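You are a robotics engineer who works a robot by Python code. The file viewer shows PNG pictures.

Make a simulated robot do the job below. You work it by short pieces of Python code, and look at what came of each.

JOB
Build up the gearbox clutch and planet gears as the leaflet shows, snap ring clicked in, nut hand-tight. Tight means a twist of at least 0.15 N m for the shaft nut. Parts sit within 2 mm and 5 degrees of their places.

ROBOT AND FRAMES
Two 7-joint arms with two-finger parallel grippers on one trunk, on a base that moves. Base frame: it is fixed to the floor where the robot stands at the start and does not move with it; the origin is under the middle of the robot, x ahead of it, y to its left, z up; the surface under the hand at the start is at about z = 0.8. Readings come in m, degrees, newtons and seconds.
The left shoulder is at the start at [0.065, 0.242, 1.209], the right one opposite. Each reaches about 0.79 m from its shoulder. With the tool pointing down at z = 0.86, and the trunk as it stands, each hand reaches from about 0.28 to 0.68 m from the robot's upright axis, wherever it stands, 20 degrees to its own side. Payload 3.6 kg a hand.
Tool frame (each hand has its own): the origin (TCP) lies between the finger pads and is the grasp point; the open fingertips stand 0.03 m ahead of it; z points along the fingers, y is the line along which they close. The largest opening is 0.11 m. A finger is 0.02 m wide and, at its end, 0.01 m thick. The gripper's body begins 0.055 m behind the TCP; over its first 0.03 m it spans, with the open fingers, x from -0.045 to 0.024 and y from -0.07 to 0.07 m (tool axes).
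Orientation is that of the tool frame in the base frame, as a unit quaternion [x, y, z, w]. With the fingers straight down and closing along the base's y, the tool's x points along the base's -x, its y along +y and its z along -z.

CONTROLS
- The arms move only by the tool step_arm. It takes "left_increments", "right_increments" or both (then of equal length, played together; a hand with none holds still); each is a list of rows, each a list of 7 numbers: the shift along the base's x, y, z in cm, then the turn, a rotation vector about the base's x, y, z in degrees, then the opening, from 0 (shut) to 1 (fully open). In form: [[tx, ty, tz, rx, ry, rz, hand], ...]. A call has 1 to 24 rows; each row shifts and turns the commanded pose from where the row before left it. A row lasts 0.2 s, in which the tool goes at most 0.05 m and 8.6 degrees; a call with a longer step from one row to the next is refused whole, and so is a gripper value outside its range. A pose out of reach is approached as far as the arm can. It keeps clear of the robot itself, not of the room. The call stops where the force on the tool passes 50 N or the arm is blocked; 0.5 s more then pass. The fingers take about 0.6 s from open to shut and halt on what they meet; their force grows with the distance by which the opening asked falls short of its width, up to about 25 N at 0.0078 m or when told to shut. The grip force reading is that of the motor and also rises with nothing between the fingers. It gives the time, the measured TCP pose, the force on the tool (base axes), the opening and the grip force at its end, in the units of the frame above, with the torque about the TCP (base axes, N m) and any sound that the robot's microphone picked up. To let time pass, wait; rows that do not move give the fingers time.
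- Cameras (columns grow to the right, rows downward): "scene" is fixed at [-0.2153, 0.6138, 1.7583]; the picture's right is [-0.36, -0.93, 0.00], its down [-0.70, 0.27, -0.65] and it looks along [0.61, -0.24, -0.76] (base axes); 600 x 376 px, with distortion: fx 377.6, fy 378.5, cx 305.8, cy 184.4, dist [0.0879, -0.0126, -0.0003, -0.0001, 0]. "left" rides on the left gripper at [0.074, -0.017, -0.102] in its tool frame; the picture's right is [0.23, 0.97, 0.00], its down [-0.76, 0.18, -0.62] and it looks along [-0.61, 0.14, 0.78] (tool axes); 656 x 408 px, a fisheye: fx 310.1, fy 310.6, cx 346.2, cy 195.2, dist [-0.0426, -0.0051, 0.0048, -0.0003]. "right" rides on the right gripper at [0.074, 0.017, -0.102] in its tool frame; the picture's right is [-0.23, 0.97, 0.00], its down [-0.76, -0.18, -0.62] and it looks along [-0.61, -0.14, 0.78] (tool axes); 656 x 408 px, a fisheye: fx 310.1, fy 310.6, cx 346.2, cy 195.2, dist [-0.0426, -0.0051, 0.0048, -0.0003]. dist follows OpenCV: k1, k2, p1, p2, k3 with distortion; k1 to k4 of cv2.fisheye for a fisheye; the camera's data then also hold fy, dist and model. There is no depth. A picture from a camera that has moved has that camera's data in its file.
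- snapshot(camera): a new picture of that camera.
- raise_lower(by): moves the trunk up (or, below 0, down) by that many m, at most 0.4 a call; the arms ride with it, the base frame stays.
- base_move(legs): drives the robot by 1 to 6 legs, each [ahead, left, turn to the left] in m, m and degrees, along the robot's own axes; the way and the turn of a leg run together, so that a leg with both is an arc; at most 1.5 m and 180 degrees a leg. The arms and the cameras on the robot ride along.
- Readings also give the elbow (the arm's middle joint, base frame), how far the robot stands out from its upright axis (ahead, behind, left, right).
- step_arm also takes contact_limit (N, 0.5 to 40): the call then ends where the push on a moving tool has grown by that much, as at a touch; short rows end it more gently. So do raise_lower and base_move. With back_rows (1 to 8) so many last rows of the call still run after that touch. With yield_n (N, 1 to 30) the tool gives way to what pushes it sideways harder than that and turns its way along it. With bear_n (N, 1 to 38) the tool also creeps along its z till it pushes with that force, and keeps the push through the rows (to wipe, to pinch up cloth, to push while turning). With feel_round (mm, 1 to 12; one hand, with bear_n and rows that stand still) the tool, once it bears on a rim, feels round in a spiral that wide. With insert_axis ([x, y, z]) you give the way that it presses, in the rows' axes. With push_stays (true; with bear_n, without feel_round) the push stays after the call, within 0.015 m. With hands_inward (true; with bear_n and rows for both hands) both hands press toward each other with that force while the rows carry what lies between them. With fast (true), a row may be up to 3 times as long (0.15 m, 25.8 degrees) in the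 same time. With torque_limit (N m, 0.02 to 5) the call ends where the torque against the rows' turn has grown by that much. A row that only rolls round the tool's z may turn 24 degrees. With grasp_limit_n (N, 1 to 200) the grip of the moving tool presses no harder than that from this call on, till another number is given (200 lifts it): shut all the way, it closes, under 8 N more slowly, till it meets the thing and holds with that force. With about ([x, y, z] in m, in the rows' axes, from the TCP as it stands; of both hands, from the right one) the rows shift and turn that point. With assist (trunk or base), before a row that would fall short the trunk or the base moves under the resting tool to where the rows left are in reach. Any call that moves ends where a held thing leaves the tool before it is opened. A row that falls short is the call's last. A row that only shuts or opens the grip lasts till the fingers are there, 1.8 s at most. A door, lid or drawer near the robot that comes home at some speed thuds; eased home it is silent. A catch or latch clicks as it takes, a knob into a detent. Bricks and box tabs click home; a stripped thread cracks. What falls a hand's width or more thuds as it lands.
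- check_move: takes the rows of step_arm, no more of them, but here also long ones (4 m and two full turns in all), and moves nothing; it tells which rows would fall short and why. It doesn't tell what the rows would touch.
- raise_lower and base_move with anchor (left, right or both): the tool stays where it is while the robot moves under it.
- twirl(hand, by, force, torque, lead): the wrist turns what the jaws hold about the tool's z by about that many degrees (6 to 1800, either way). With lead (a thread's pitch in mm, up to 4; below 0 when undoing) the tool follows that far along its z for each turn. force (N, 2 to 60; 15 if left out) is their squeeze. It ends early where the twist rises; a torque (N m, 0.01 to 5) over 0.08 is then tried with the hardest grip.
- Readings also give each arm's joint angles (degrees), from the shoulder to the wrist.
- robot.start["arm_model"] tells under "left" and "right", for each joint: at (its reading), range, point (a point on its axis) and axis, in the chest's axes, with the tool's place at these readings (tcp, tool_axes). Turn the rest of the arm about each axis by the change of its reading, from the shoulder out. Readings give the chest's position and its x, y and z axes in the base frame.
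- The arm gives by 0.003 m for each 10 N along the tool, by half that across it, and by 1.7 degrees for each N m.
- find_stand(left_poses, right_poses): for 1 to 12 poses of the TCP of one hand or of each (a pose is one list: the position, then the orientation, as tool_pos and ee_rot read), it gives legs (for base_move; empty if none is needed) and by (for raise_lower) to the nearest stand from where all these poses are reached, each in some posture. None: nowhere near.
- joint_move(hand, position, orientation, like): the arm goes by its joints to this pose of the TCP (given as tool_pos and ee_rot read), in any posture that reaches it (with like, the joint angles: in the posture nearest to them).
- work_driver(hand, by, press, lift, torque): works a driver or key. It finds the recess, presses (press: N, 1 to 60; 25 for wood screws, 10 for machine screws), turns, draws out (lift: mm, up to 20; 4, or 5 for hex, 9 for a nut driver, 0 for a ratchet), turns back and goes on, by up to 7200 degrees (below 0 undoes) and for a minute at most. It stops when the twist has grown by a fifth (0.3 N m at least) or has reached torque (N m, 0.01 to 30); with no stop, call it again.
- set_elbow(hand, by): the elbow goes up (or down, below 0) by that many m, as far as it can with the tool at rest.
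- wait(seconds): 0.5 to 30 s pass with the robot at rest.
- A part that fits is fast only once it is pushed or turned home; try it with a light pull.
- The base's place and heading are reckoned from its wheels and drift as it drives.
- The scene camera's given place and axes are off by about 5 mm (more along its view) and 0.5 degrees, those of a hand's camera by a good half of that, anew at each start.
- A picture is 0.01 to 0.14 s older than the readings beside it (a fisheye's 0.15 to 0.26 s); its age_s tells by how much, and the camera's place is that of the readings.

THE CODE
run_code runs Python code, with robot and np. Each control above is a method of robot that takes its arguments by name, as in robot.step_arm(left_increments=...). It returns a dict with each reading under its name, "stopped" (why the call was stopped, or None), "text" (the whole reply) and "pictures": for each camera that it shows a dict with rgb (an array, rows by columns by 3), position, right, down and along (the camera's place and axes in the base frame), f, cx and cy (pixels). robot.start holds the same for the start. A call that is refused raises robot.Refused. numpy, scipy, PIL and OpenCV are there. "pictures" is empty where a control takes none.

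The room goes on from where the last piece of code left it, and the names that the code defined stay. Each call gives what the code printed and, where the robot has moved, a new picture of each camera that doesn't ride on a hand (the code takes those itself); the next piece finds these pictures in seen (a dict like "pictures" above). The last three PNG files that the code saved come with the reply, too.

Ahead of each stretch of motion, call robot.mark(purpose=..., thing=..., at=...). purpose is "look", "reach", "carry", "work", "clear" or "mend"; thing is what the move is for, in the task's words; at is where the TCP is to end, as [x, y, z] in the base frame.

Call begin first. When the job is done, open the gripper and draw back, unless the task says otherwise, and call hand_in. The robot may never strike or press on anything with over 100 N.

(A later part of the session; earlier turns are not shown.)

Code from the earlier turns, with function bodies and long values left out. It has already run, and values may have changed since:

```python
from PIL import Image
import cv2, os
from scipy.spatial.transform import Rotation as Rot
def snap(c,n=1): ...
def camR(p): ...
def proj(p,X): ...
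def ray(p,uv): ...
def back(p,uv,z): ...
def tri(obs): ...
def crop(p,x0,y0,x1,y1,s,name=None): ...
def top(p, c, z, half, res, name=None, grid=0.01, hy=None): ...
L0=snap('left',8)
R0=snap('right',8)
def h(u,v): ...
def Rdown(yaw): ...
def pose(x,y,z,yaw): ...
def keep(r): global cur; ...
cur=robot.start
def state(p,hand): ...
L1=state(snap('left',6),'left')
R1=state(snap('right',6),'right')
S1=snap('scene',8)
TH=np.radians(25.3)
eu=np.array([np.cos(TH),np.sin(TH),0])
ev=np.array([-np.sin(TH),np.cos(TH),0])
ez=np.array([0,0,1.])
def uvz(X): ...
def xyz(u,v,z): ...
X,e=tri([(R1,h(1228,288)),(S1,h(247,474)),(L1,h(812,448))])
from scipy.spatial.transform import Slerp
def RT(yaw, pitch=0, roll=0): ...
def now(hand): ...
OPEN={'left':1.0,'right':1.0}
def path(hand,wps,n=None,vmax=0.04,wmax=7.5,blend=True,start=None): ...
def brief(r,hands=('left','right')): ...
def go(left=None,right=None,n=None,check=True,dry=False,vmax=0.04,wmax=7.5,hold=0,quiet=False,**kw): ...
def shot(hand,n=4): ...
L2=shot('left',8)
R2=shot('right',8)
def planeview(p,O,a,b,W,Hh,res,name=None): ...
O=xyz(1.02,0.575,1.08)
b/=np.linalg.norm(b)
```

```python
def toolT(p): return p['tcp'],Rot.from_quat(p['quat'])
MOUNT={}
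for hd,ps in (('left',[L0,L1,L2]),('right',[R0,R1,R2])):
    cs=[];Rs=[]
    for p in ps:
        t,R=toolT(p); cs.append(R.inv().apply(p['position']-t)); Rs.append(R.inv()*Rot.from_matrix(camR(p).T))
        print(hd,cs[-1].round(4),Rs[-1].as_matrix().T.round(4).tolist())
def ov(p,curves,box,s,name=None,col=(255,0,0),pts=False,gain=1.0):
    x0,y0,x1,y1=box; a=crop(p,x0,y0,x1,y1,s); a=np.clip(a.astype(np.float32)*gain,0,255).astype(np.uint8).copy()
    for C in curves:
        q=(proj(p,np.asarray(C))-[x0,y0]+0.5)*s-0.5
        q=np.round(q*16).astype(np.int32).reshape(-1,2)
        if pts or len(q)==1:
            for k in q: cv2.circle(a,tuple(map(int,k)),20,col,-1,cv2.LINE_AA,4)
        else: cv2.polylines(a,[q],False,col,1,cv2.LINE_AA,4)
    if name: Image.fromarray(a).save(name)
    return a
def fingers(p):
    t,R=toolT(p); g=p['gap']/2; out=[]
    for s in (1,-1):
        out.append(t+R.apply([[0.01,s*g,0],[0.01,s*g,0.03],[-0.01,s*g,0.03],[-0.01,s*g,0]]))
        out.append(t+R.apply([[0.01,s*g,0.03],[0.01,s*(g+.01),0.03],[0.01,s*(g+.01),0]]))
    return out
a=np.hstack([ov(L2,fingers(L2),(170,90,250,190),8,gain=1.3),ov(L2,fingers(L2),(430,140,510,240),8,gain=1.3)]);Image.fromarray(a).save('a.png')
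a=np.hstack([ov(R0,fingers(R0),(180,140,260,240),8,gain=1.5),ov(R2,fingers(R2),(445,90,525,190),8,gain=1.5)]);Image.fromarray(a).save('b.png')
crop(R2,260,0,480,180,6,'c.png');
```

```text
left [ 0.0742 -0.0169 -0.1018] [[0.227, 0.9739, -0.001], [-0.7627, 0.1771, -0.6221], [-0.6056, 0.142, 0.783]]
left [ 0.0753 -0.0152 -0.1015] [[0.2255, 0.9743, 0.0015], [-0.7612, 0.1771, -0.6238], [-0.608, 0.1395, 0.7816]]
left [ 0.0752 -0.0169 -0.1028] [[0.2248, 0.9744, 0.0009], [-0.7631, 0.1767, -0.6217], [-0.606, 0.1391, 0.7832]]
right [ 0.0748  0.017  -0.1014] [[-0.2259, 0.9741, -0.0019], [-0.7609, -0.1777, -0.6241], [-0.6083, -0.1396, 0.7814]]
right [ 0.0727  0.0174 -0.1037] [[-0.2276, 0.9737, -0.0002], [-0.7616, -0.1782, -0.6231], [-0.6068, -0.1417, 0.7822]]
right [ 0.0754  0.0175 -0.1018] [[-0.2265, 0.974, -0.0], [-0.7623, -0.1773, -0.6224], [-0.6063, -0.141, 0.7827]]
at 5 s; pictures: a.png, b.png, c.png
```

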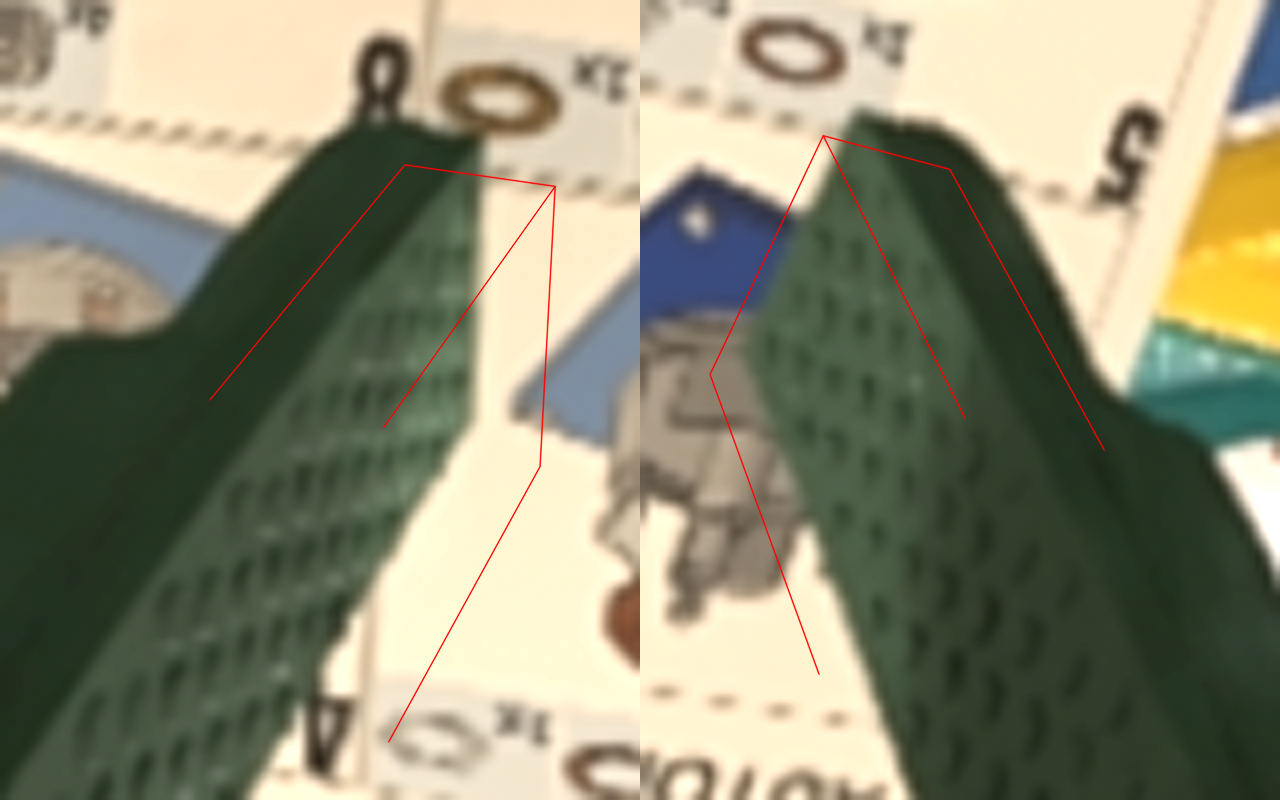

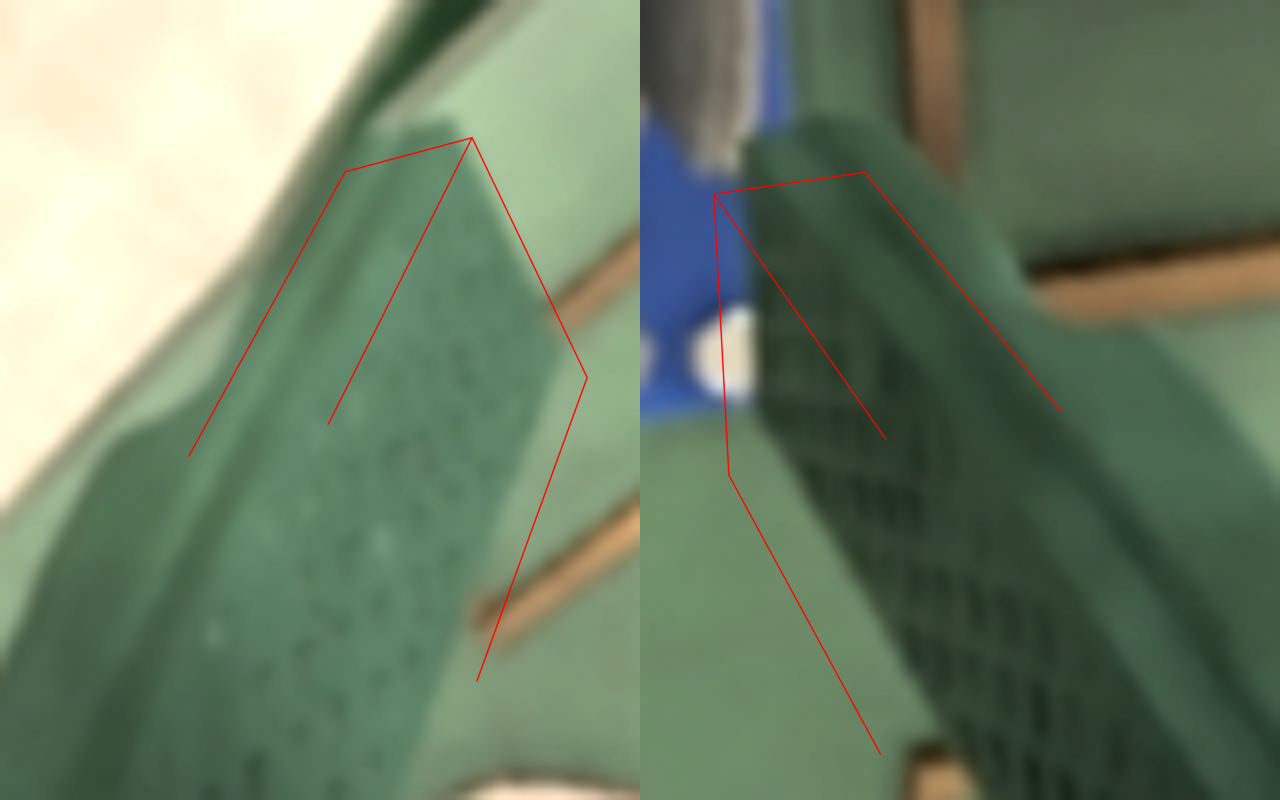

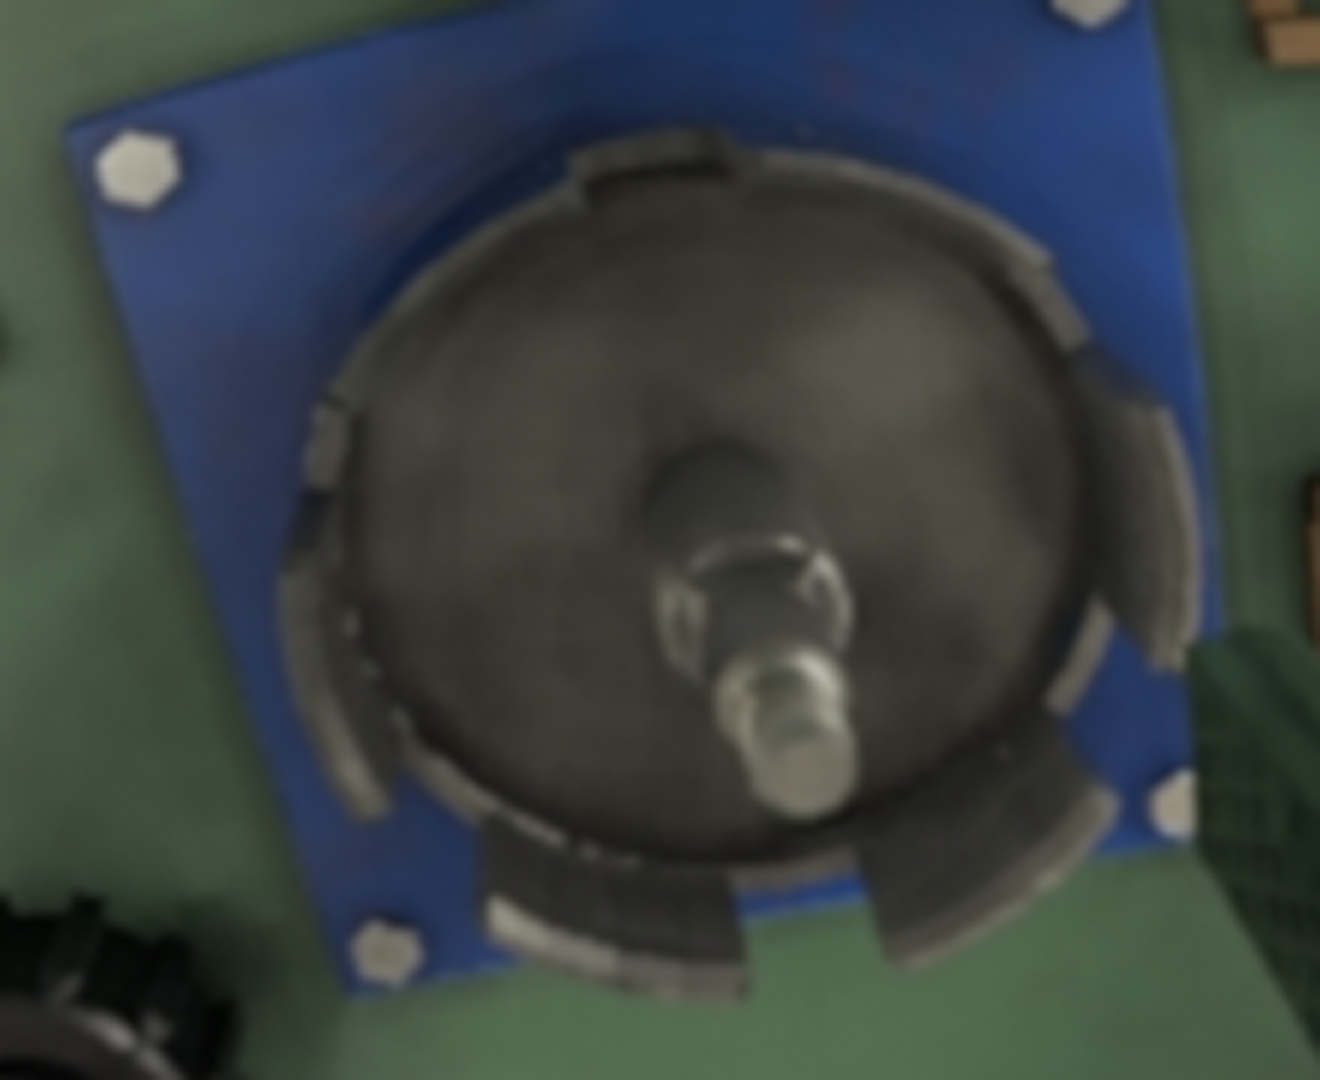

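```python
from scipy.optimize import least_squares
from scipy.ndimage import map_coordinates, gaussian_filter
def orth(M):
    U,_,V=np.linalg.svd(M); return U@V
NOM={'left':(np.array([0.0745,-0.017,-0.102]),Rot.from_matrix(orth(np.array([[0.2262,0.9741,0],[-0.7619,0.1773,-0.6228],[-0.6068,0.1407,0.7824]]).T))),
     'right':(np.array([0.0745,0.017,-0.102]),Rot.from_matrix(orth(np.array([[-0.2262,0.9741,0],[-0.7619,-0.1773,-0.6228],[-0.6068,-0.1407,0.7824]]).T)))}
MC={'left':np.zeros(6),'right':np.zeros(6)}
def cam(p,m=None,d=None):
    """picture with camera pose from the TCP reading and the calibrated mount; d = small correction of the tool pose (base axes)"""
    hd=p['hand']; m=MC[hd] if m is None else m
    t,R=toolT(p)
    d=p.get('d') if d is None else d
    if d is not None: t=t+d[:3]; R=Rot.from_rotvec(d[3:])*R
    q=dict(p); q['position']=t+R.apply(NOM[hd][0]+m[:3]); M=(R*Rot.from_rotvec(m[3:])*NOM[hd][1]).as_matrix()
    q['right'],q['down'],q['along']=M.T
    return q
def topT(p,c,z,half,res,name=None,grid=0.01,hv=None,gain=1.0,curves=()):
    # table axes: picture up = +u, left = +v
    hu=half; hv=hv or half
    nx=int(round(2*hu/res)); ny=int(round(2*hv/res))
    us=c[0]+hu-(np.arange(nx)+.5)*res; vs=c[1]+hv-(np.arange(ny)+.5)*res
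    U,V=np.meshgrid(us,vs,indexing='ij')
    uv=proj(p,U[...,None]*eu+V[...,None]*ev+z*ez).astype(np.float32)
    a=cv2.remap(p.get('rgbf',p['rgb']).astype(np.float32),uv[...,0],uv[...,1],cv2.INTER_CUBIC)
    a=np.clip(a*gain,0,255).astype(np.uint8).copy()
    if grid:
        for gx in np.arange(np.ceil((c[0]-hu)/grid),np.floor((c[0]+hu)/grid)+1)*grid:
            r=int((c[0]+hu-gx)/res); cv2.line(a,(0,r),(8,r),(255,255,0),1); cv2.putText(a,f'{gx:.2f}',(10,r+4),0,0.35,(255,255,0),1)
        for gy in np.arange(np.ceil((c[1]-hv)/grid),np.floor((c[1]+hv)/grid)+1)*grid:
            r=int((c[1]+hv-gy)/res); cv2.line(a,(r,0),(r,8),(255,255,0),1); cv2.putText(a,f'{gy:.2f}',(r-14,20),0,0.35,(255,255,0),1)
    for C in curves:
        C=np.asarray(C); o=p['position']; C=o+(C-o)*((z-o[2])/(C[:,2]-o[2]))[:,None]; w=uvz(C)
        q=np.round(np.stack([(c[1]+hv-w[:,1])/res-.5,(c[0]+hu-w[:,0])/res-.5],-1)*16).astype(np.int32)
        cv2.polylines(a,[q],False,(255,0,0),1,cv2.LINE_AA,4)
    if name: Image.fromarray(a).save(name)
    return a
topT(cam(R1),(0.70,0.0),0.808,0.3,0.0008,'a.png',0.02,0.62)
topT(cam(R2),(0.60,-0.05),0.808,0.2,0.0006,'b.png',0.02,0.45)
topT(cam(L1),(0.66,0.25),0.808,0.22,0.0006,'c.png',0.02,0.42);
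```

```text
at 5 s; pictures: a.png, b.png, c.png
```

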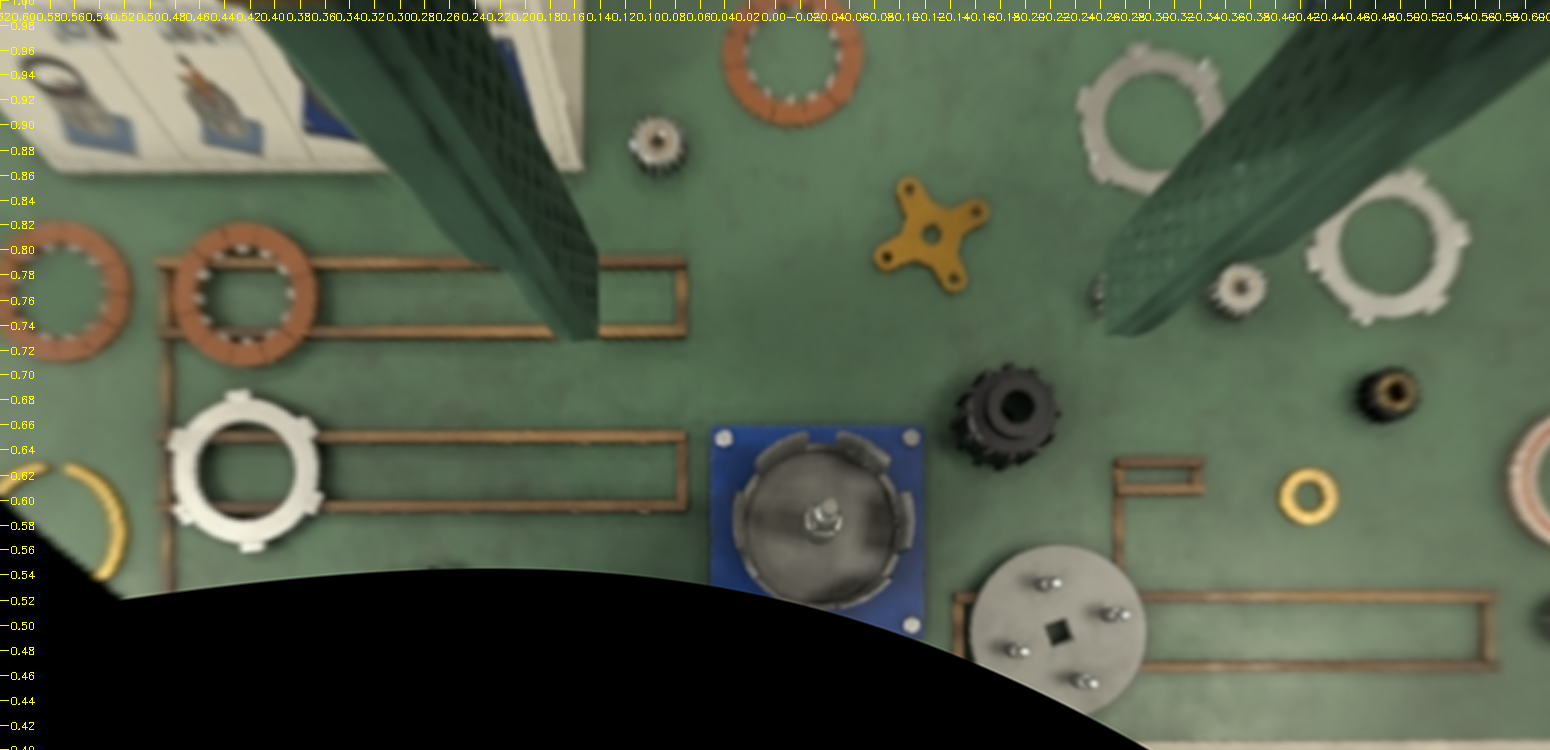

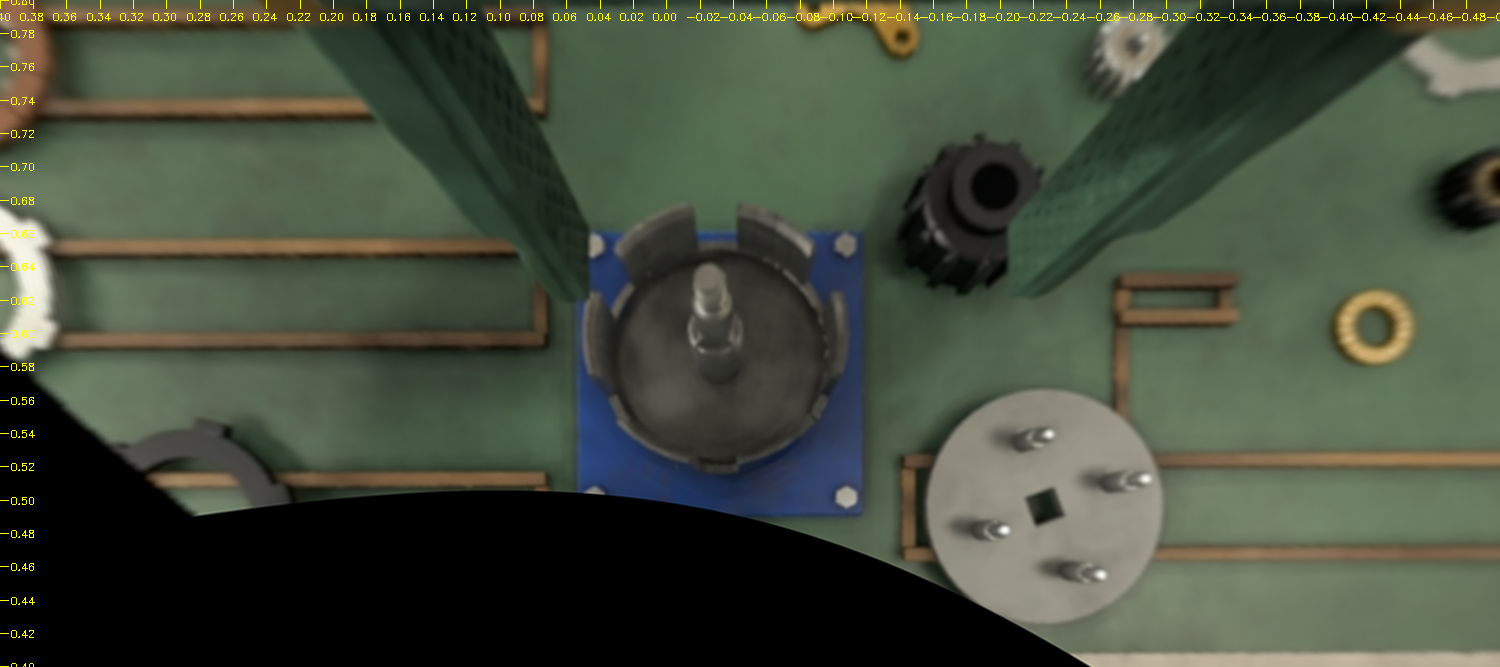

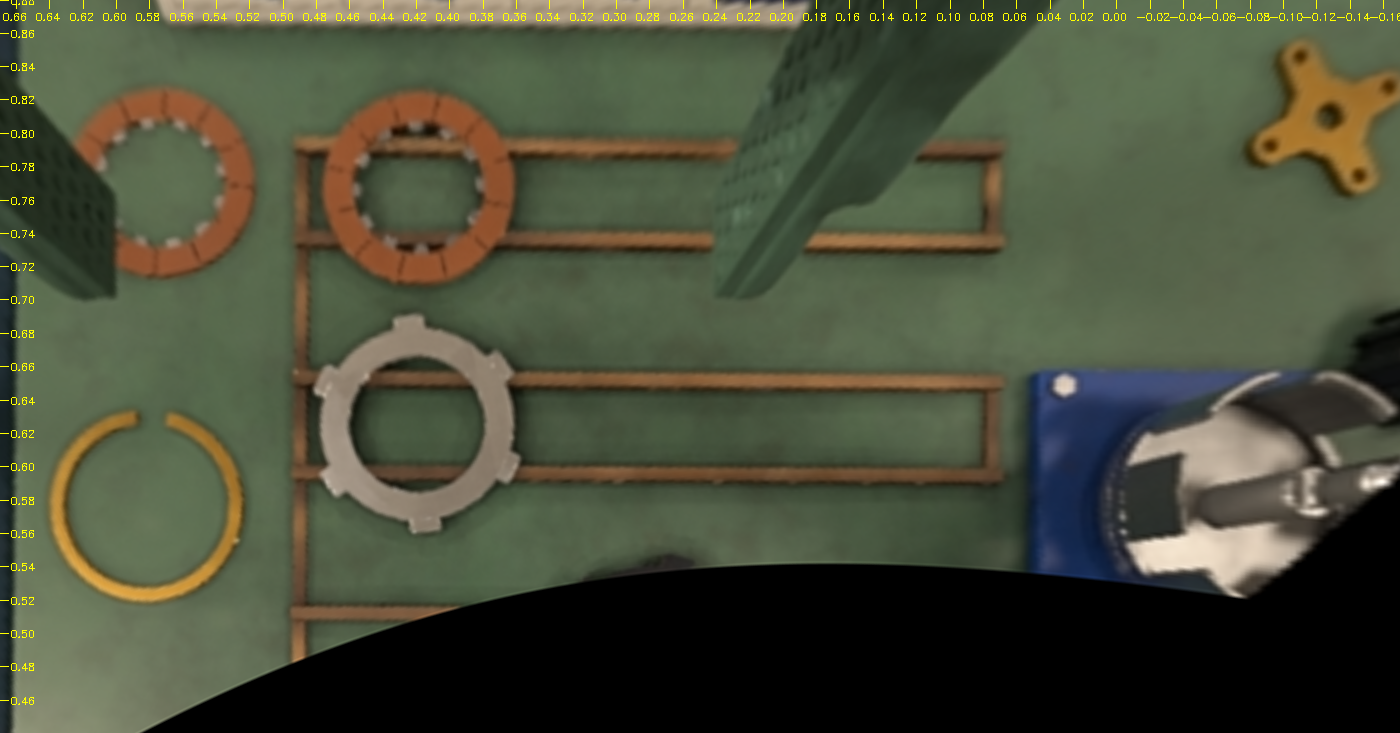

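```python
def occl(p,X,extra=0.002):
    """True where the gripper hides world points X (p must be a cam() picture)"""
    t,R=toolT(p)
    if p.get('d') is not None: t=t+p['d'][:3]
    o=R.inv().apply(p['position']-t); D=R.inv().apply(np.asarray(X).reshape(-1,3)-t)-o; g=p['gap']/2
    B=[((-0.045,-0.075,-0.09),(0.024,0.075,-0.055))]
    for s in (1,-1):
        for lo,hi in (((-0.01,g,-0.01),(0.01,g+0.011,0.027)),((-0.011,g,-0.06),(0.011,g+0.022,0.004))):
            lo=list(lo);hi=list(hi)
            if s<0: lo[1],hi[1]=-hi[1],-lo[1]
            B.append((lo,hi))
    m=np.zeros(len(D),bool); D=np.where(np.abs(D)<1e-9,1e-9,D)
    for lo,hi in B:
        a=(np.array(lo)-extra-o)/D; b=(np.array(hi)+extra-o)/D
        t0=np.minimum(a,b).max(1); t1=np.maximum(a,b).min(1)
        m|=(t0<t1)&(t0<1)&(t1>0)
    uv=proj(p,np.asarray(X).reshape(-1,3))
    m|=(uv[:,0]<3)|(uv[:,0]>652)|(uv[:,1]<3)|(uv[:,1]>404)|(np.hypot(uv[:,0]-p['cx'],uv[:,1]-p['cy'])>315)
    return m
def samp(p,uv):
    im=p['rgbf']; sh=uv.shape[:-1]; u=uv.reshape(-1,2)
    return np.stack([map_coordinates(im[...,c],[u[:,1],u[:,0]],order=1,mode='nearest') for c in range(3)],-1).reshape(sh+(3,))
# rails: (axis along, const coordinate, from, to)
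RAILS=[['v',0.789,0.09,0.47],['v',0.735,0.09,0.47],['v',0.651,0.09,0.47],['v',0.595,0.09,0.47],['v',0.512,0.09,0.47],['v',0.456,0.09,0.47],
['v',0.524,-0.555,-0.16],['v',0.468,-0.555,-0.16],['v',0.631,-0.325,-0.285],['v',0.610,-0.325,-0.285],
['u',0.075,0.748,0.776],['u',0.075,0.608,0.638],['u',0.075,0.469,0.499],['u',0.488,0.47,0.775],['u',-0.145,0.48,0.512],['u',-0.273,0.54,0.598],['u',-0.57,0.48,0.512]]
LM={'rc':np.array([r[1] for r in RAILS]),'rz':0.804,'psi':0.0,'dc':np.array([0.5745,-0.0325]),'dpsi':0.0,'bz':0.812,'bh':0.075}
def T2(u,v,z,psi):
    u=np.asarray(u,float);v=np.asarray(v,float);du=u-0.575;dv=v+0.032;c,s=np.cos(psi),np.sin(psi)
    return (0.575+c*du-s*dv)[...,None]*eu+(-0.032+s*du+c*dv)[...,None]*ev+(np.zeros_like(u)+z)[...,None]*ez
def railpts(i,s,LM):
    c=LM['rc'][i]+0*s; al=np.array([RAILS[k][0]=='v' for k in np.atleast_1d(i)])
    return T2(np.where(al,c,s),np.where(al,s,c),LM['rz'],LM['psi'])
def D3(x,y,z,LM=None):
    LM=LM or globals()['LM']; x=np.asarray(x,float);y=np.asarray(y,float); c,s=np.cos(LM['dpsi']),np.sin(LM['dpsi'])
    return (LM['dc'][0]+c*x-s*y)[...,None]*eu+(LM['dc'][1]+s*x+c*y)[...,None]*ev+(np.zeros_like(x)+z)[...,None]*ez
BS=np.array([[1,1],[1,-1],[-1,-1],[-1,1.]])
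def boltpts(LM): return D3(BS[:,0]*LM['bh'],BS[:,1]*LM['bh'],LM['bz'],LM)
def measure(p):
    q=cam(p); I=[];Ss=[];UV=[];NN=[]
    for i,r in enumerate(RAILS):
        s=np.arange(r[2],r[3],0.012); X=railpts(np.full(len(s),i),s,LM); n3=eu if r[0]=='v' else ev; t3=ev if r[0]=='v' else eu
        offs=np.linspace(-0.0115,0.0115,47) if i in (8,9) else np.linspace(-0.014,0.014,57)
        for sk,x in zip(s,X):
            if occl(q,[x+n3*offs[0],x,x+n3*offs[-1]]).any(): continue
            uv=proj(q,x+offs[:,None,None]*n3+np.array([-0.003,0,0.003])[None,:,None]*t3); c=samp(q,uv).mean(1)
            f=(c[:,0]-c[:,1])/(c.sum(1)+20); bg=np.r_[f[:3],f[-3:]]
            if bg.max()>-0.035 or f.max()<0.03 or (np.r_[c[:3,1]-c[:3,2],c[-3:,1]-c[-3:,2]]<5).any(): continue
            th=(bg.mean()+np.sort(f)[-6])/2; k=np.where(f>th)[0]
            if k[0]==0 or k[-1]==len(f)-1 or len(k)!=k[-1]-k[0]+1: continue
            a=np.interp(th,[f[k[0]-1],f[k[0]]],[offs[k[0]-1],offs[k[0]]]); b=np.interp(th,[f[k[-1]+1],f[k[-1]]],[offs[k[-1]+1],offs[k[-1]]])
            if not 0.005<b-a<0.019: continue
            m=proj(q,x+n3*(a+b)/2); tt=proj(q,x+n3*(a+b)/2+t3*0.002)-m; tt/=np.linalg.norm(tt)
            I.append(i);Ss.append(sk);UV.append(m);NN.append([-tt[1],tt[0]])
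    Bm=[]
    for k,x in enumerate(boltpts(LM)):
        g=np.linspace(-0.012,0.012,49);A,B=np.meshgrid(g,g); x=x.copy(); ok=True
        for it in range(5):
            Y=x+A[...,None]*eu+B[...,None]*ev; c=samp(q,proj(q,Y)); f=(c[...,2]-c[...,0])/(c.sum(-1)+20); rr=np.hypot(A,B)
            ring=(rr>0.0085)&(rr<0.0095); bl=np.median(f[ring]); ins=np.median(f[rr<0.003])
            w=np.clip((bl-f)/(bl-ins+1e-6)*2-0.5,0,1)*(rr<0.009)
            if w.sum()<5: ok=False;break
            x=x+(w*A).sum()/w.sum()*eu+(w*B).sum()/w.sum()*ev
        if not ok or bl-ins<0.07 or occl(q,Y[ring],0.0005).any() or np.mean(f[ring]>(bl+ins)/2)<0.85 or np.linalg.norm(x-boltpts(LM)[k])>0.006: continue
        Bm.append((k,proj(q,x)))
    p['meas']=(np.array(I,int),np.array(Ss),np.array(UV).reshape(-1,2),np.array(NN).reshape(-1,2),Bm)
    return len(I),[b[0] for b in Bm]
def lmres(p,q,LM):
    I,Ss,UV,NN,Bm=p['meas']; r=[]
    if len(I): r.append(((proj(q,railpts(I,Ss,LM))-UV)*NN).sum(1)/0.8)
    if Bm:
        bp=proj(q,boltpts(LM)); r+= [(bp[k]-m)/0.3 for k,m in Bm]
    return np.concatenate(r) if r else np.zeros(0)
ODO={0:np.zeros(3),1:np.zeros(3)}   # per stand: correction (dx,dy,dyaw about the drum) of the reckoned frame; stand 1 is the reference
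def dtot(p,d,odo):
    c=xyz(0.575,-0.032,0); Rz=Rot.from_rotvec([0,0,odo[2]]); t=p['tcp']
    return np.r_[Rz.apply(t-c)+c+[odo[0],odo[1],0]-t+d[:3],d[3:]+[0,0,odo[2]]]
def BA(pics,extra=None,verbose=True):
    global LM
    stands=sorted(set(p['stand'] for p in pics)-{1})
    keys=['rc','rz','psi','dc','dpsi','bz','bh']
    x0=np.concatenate([MC['left'],MC['right']]+[np.atleast_1d(LM[k]) for k in keys]+[ODO[s] for s in stands]+[p.get('e',np.zeros(6)) for p in pics])
    def un(x):
        m={'left':x[:6],'right':x[6:12]};i=12;L={}
        for k in keys:
            n=np.size(LM[k]);L[k]=x[i:i+n] if n>1 else x[i];i+=n
        od={1:np.zeros(3)}
        for s in stands: od[s]=x[i:i+3];i+=3
        return m,L,od,x[i:].reshape(-1,6)
    sg=np.r_[[0.0004]*3,[0.0012]*3]
    def f(x):
        m,L,od,E=un(x); r=[x[:12]/np.tile(np.r_[[0.002]*3,[0.004]*3],2),(E/sg).ravel(),(L['rc']-np.array([r[1] for r in RAILS]))/0.01,[(L['rz']-0.804)/0.005]]
        for p,e in zip(pics,E): r.append(lmres(p,cam(p,m[p['hand']],dtot(p,e,od[p['stand']])),L))
        if extra: r.append(extra(m,L,od,E))
        return np.concatenate(r)
    s=least_squares(f,x0,loss='soft_l1',x_scale=1e-3,max_nfev=25)
    m,L,od,E=un(s.x); MC.update(m); LM.update(L); ODO.update(od)
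    sd=np.sqrt(np.diag(np.linalg.pinv(s.jac.T@s.jac)))
    for p,e in zip(pics,E):
        p['e']=e; p['d']=dtot(p,e,od[p['stand']])
        if verbose: r=lmres(p,cam(p),LM); print(p['hand'],len(r),'rms',np.sqrt(np.mean(r**2)).round(2) if len(r) else None,(e[:3]*1e3).round(2),np.degrees(e[3:]).round(2))
    for i,hd in enumerate(MC): print(hd,(MC[hd][:3]*1e3).round(2),np.degrees(MC[hd][3:]).round(2),'sd',(sd[6*i:6*i+3]*1e3).round(2))
    print({k:np.round(v,4) for k,v in LM.items()},ODO)
L0['stand']=R0['stand']=0
for p in (L1,R1,R2): p['stand']=1
PICS=[L0,R0,L1,R1,R2]
for it in range(2):
    print([measure(p) for p in PICS]); BA(PICS)
```

```text
[(103, [0, 3]), (139, [0, 2, 3]), (74, []), (99, [0, 1]), (100, [1, 2])]
left 107 rms 0.12 [ 0.09 -0.   -0.03] [ 0.   -0.02 -0.01]
right 145 rms 0.23 [-0.09  0.   -0.09] [-0.01  0.02  0.03]
left 74 rms 0.11 [-0.07 -0.02 -0.  ] [-0.01  0.01  0.03]
right 103 rms 0.13 [0.2  0.42 0.02] [ 0.06 -0.03 -0.  ]
right 104 rms 0.15 [-0.12 -0.4   0.09] [-0.02  0.01 -0.04]
left [-0.43  0.23  0.81] [ 0.01 -0.08 -0.21] sd [1.65 1.7  1.64]
right [ 0.56 -0.38 -0.29] [-0.12 -0.1   0.11] sd [1.59 1.68 1.57]
{'rc': array([ 0.7915,  0.7361,  0.6522,  0.5963,  0.5124,  0.456 ,  0.5232,
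        0.4673,  0.6306,  0.6091,  0.0759,  0.0757,  0.0752,  0.49  ,
       -0.145 , -0.2739, -0.57  ]), 'rz': np.float64(0.8074), 'psi': np.float64(-0.0012), 'dc': array([ 0.5739, -0.0326]), 'dpsi': np.float64(0.0002), 'bz': np.float64(0.8178), 'bh': np.float64(0.0736)} {0: array([0.00120429, 0.00011745, 0.00107848]), 1: array([0., 0., 0.])}
[(111, [0, 3]), (144, [0, 2, 3]), (82, [0]), (100, [0, 1]), (100, [1, 2])]
left 115 rms 0.11 [ 0.09 -0.03 -0.02] [ 0.   -0.02 -0.01]
right 150 rms 0.25 [-0.09  0.03 -0.09] [-0.    0.02  0.04]
left 84 rms 0.11 [-0.08 -0.   -0.01] [-0.    0.01  0.03]
right 104 rms 0.13 [0.21 0.4  0.02] [ 0.06 -0.03 -0.  ]
right 104 rms 0.16 [-0.12 -0.42  0.08] [-0.03  0.01 -0.04]
left [-0.44  0.17  0.83] [-0.01 -0.07 -0.22] sd [1.64 1.68 1.62]
right [ 0.58 -0.33 -0.31] [-0.12 -0.09  0.11] sd [1.58 1.66 1.57]
{'rc': array([ 0.7915,  0.7361,  0.6521,  0.5963,  0.5124,  0.456 ,  0.5232,
        0.4672,  0.6305,  0.6091,  0.076 ,  0.0758,  0.0754,  0.4901,
       -0.145 , -0.2738, -0.57  ]), 'rz': np.float64(0.8073), 'psi': np.float64(-0.0012), 'dc': array([ 0.5737, -0.0325]), 'dpsi': np.float64(0.0002), 'bz': np.float64(0.8181), 'bh': np.float64(0.0736)} {0: array([ 1.18227686e-03, -1.90429517e-06,  1.07306297e-03]), 1: array([0., 0., 0.])}
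at 5 s; pictures: none, as the robot has not moved
```

```python
def circ(c,r,z,a0=0,a1=360,n=90):
    a=np.radians(np.linspace(a0,a1,n)); return (c[0]+r*np.cos(a))[:,None]*eu+(c[1]+r*np.sin(a))[:,None]*ev+z*ez
def cp(x0,y0,s,U,V): return (x0+(U+.5)/s-.5,y0+(V+.5)/s-.5)
DR=dict(ri=0.058,ro=0.0615,zt=0.865,zs=0.835,zf=0.825,w=0.0105)
def drum(D=None,full=True):
    D=D or DR; C=[]; c=LM['dc']; ps=np.degrees(LM['dpsi'])
    for k in range(6):
        ai=np.degrees(np.arcsin(D['w']/D['ri'])); ao=np.degrees(np.arcsin(D['w']/D['ro'])); b=ps+60*k
        o=circ(c,D['ro'],D['zt'],b+ao,b+60-ao,12); i=circ(c,D['ri'],D['zt'],b+60-ai,b+ai,12); C.append(np.r_[o,i,o[:1]])
        if full:
            o=circ(c,D['ro'],D['zs'],b-ao,b+ao,6); i=circ(c,D['ri'],D['zs'],b+ai,b-ai,6); C.append(np.r_[o,i,o[:1]])
    if full: C.append(circ(c,D['ri'],D['zf']))
    return C
qR2=cam(R2);qR1=cam(R1);qL0=cam(L0);qR0=cam(R0);qL1=cam(L1)
# heights from the known axis / radius
def zaxis(q,uv):
    v=ray(q,uv)[0];o=q['position'];c=xyz(*LM['dc'],0); t=((c-o)[:2]@v[:2])/(v[:2]@v[:2]); X=o+t*v; return X[2].round(4),np.linalg.norm((X-c)[:2]).round(4)
print('shaft top',zaxis(qR2,cp(260,0,6,806,772)),zaxis(qL0,cp(130,20,6,187,706)),zaxis(qR0,cp(400,15,6,655,608)))
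print('shaft foot',zaxis(qR2,cp(260,0,6,722,505)),zaxis(qR0,cp(400,15,6,518,470)))
print('shoulder',zaxis(qR2,cp(260,0,6,755,622)),zaxis(qR0,cp(400,15,6,577,527)))
ov(qR2,drum(),(290,10,480,180),7,'a.png',gain=1.6);ov(qL0,drum(),(135,55,240,150),10,'b.png');ov(qR0,drum(),(440,50,540,140),10,'c.png',gain=1.4);
```

```text
shaft top (np.float64(0.9226), np.float64(0.0002)) (np.float64(0.925), np.float64(0.0004)) (np.float64(0.9224), np.float64(0.0004))
shaft foot (np.float64(0.8282), np.float64(0.0004)) (np.float64(0.8351), np.float64(0.0009))
shoulder (np.float64(0.8777), np.float64(0.0003)) (np.float64(0.8751), np.float64(0.0005))
at 5 s; pictures: a.png, b.png, c.png
```

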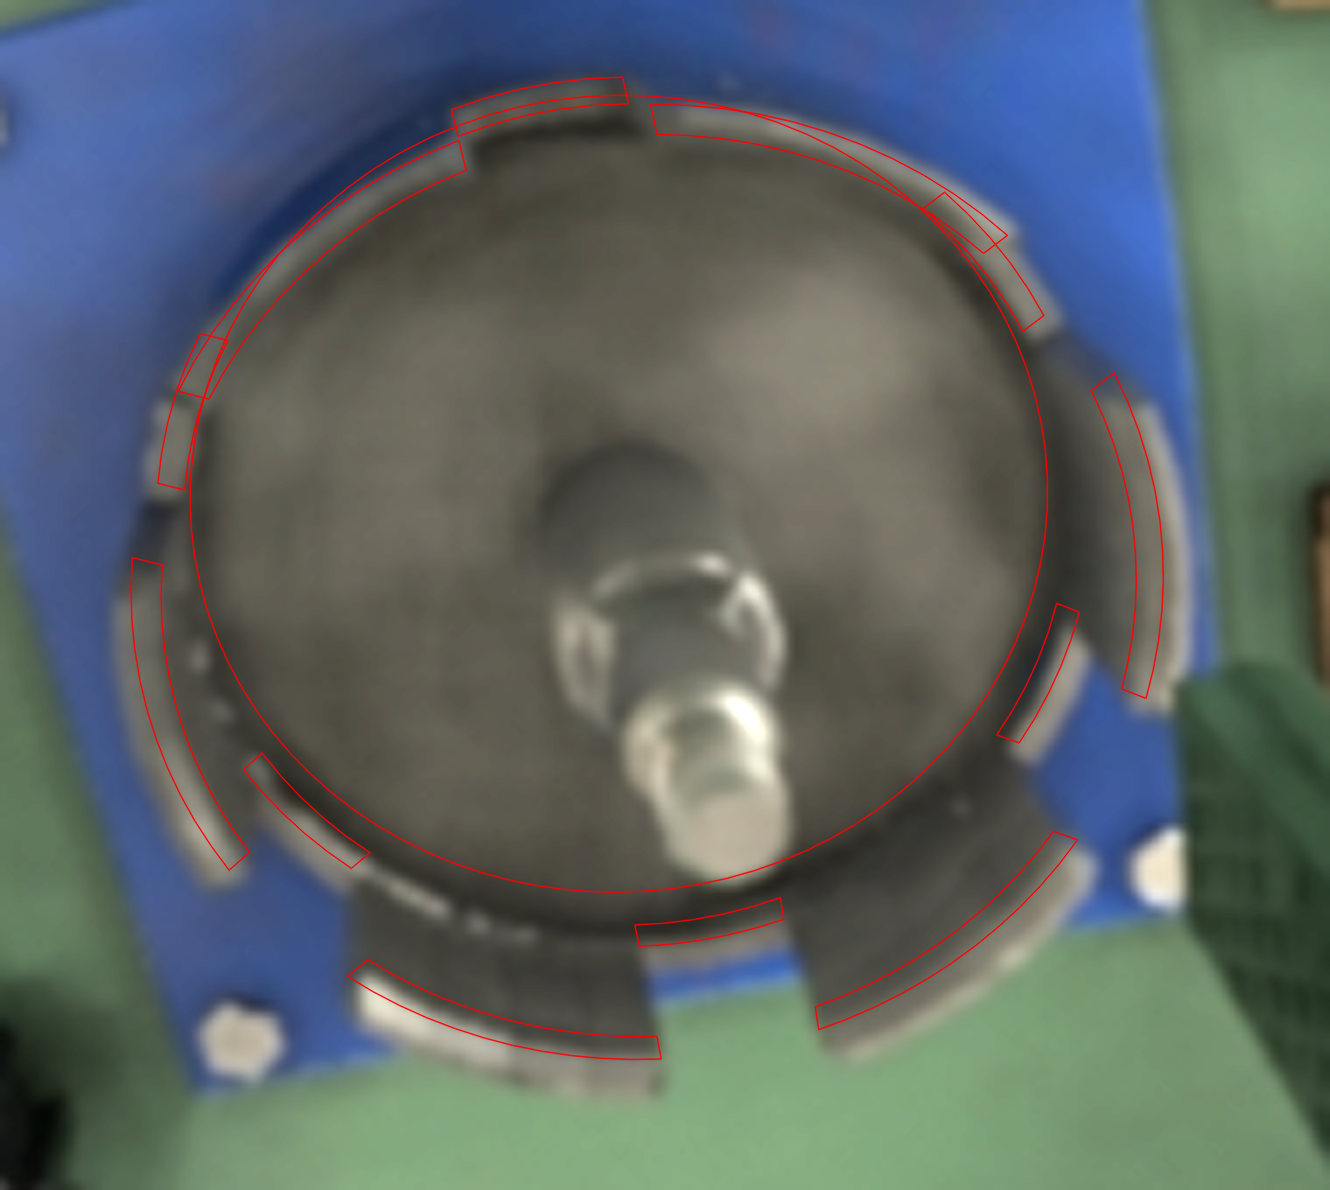

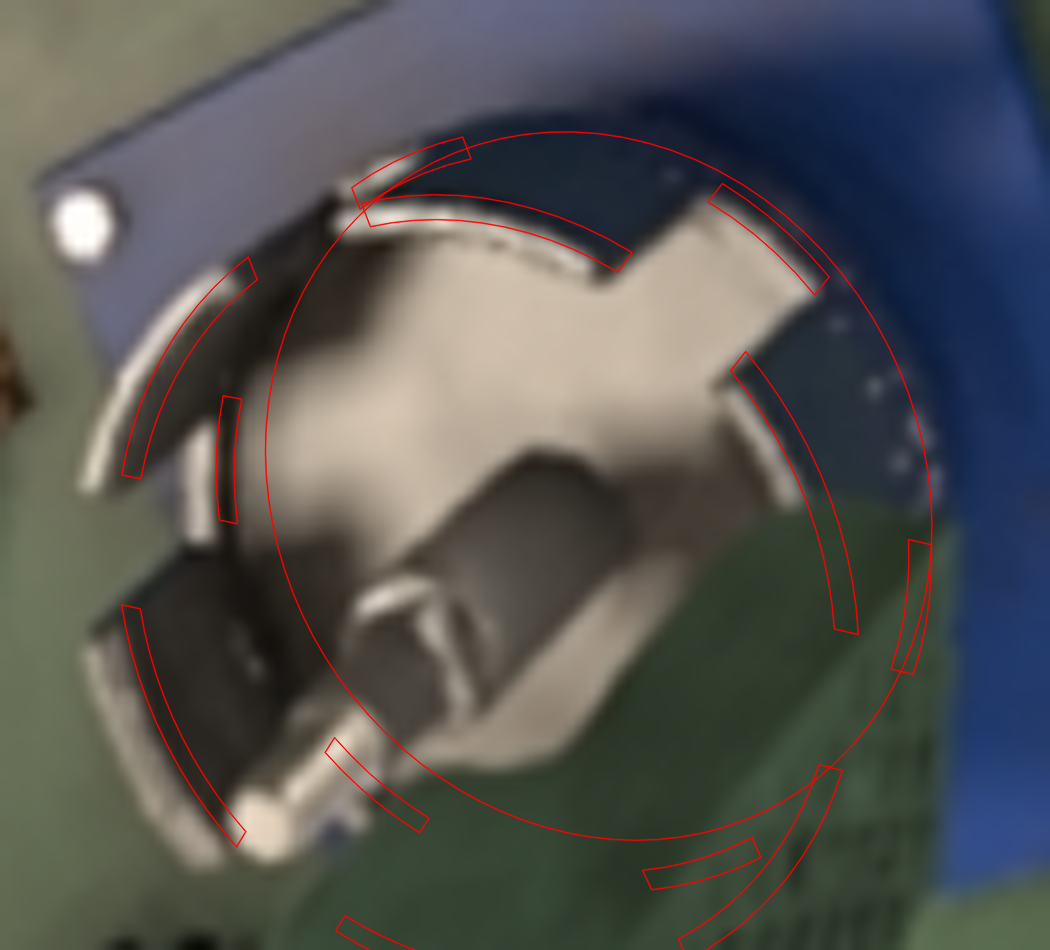

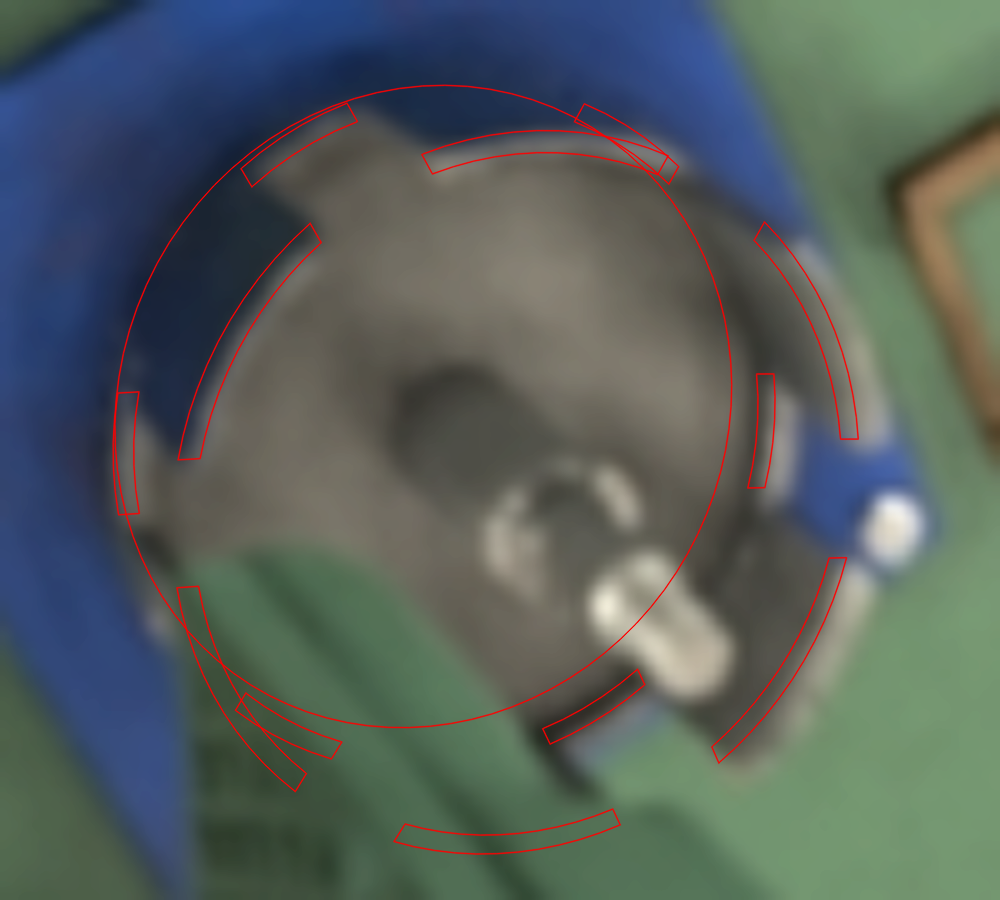

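```python
DR.update(ri=0.0575,ro=0.0615,zt=0.872,zs=0.8405,zf=0.831,w=0.0100)
def shaft():
    c=LM['dc']; s=0.008
    sq=lambda z: D3([s,s,-s,-s,s],[s,-s,-s,s,s],z)
    return [circ(c,0.012,DR['zf']),circ(c,0.012,0.877),sq(0.877),sq(0.885),circ(c,0.008,0.905),circ(c,0.006,0.923)]
ov(qR2,drum()+shaft(),(290,10,480,180),7,'a.png',gain=1.6);ov(qL0,drum()+shaft(),(135,55,240,150),10,'b.png');ov(qL1,drum()+shaft(),(35,0,135,85),10,'c.png',gain=1.4);
```

```text
at 5 s; pictures: a.png, b.png, c.png
```

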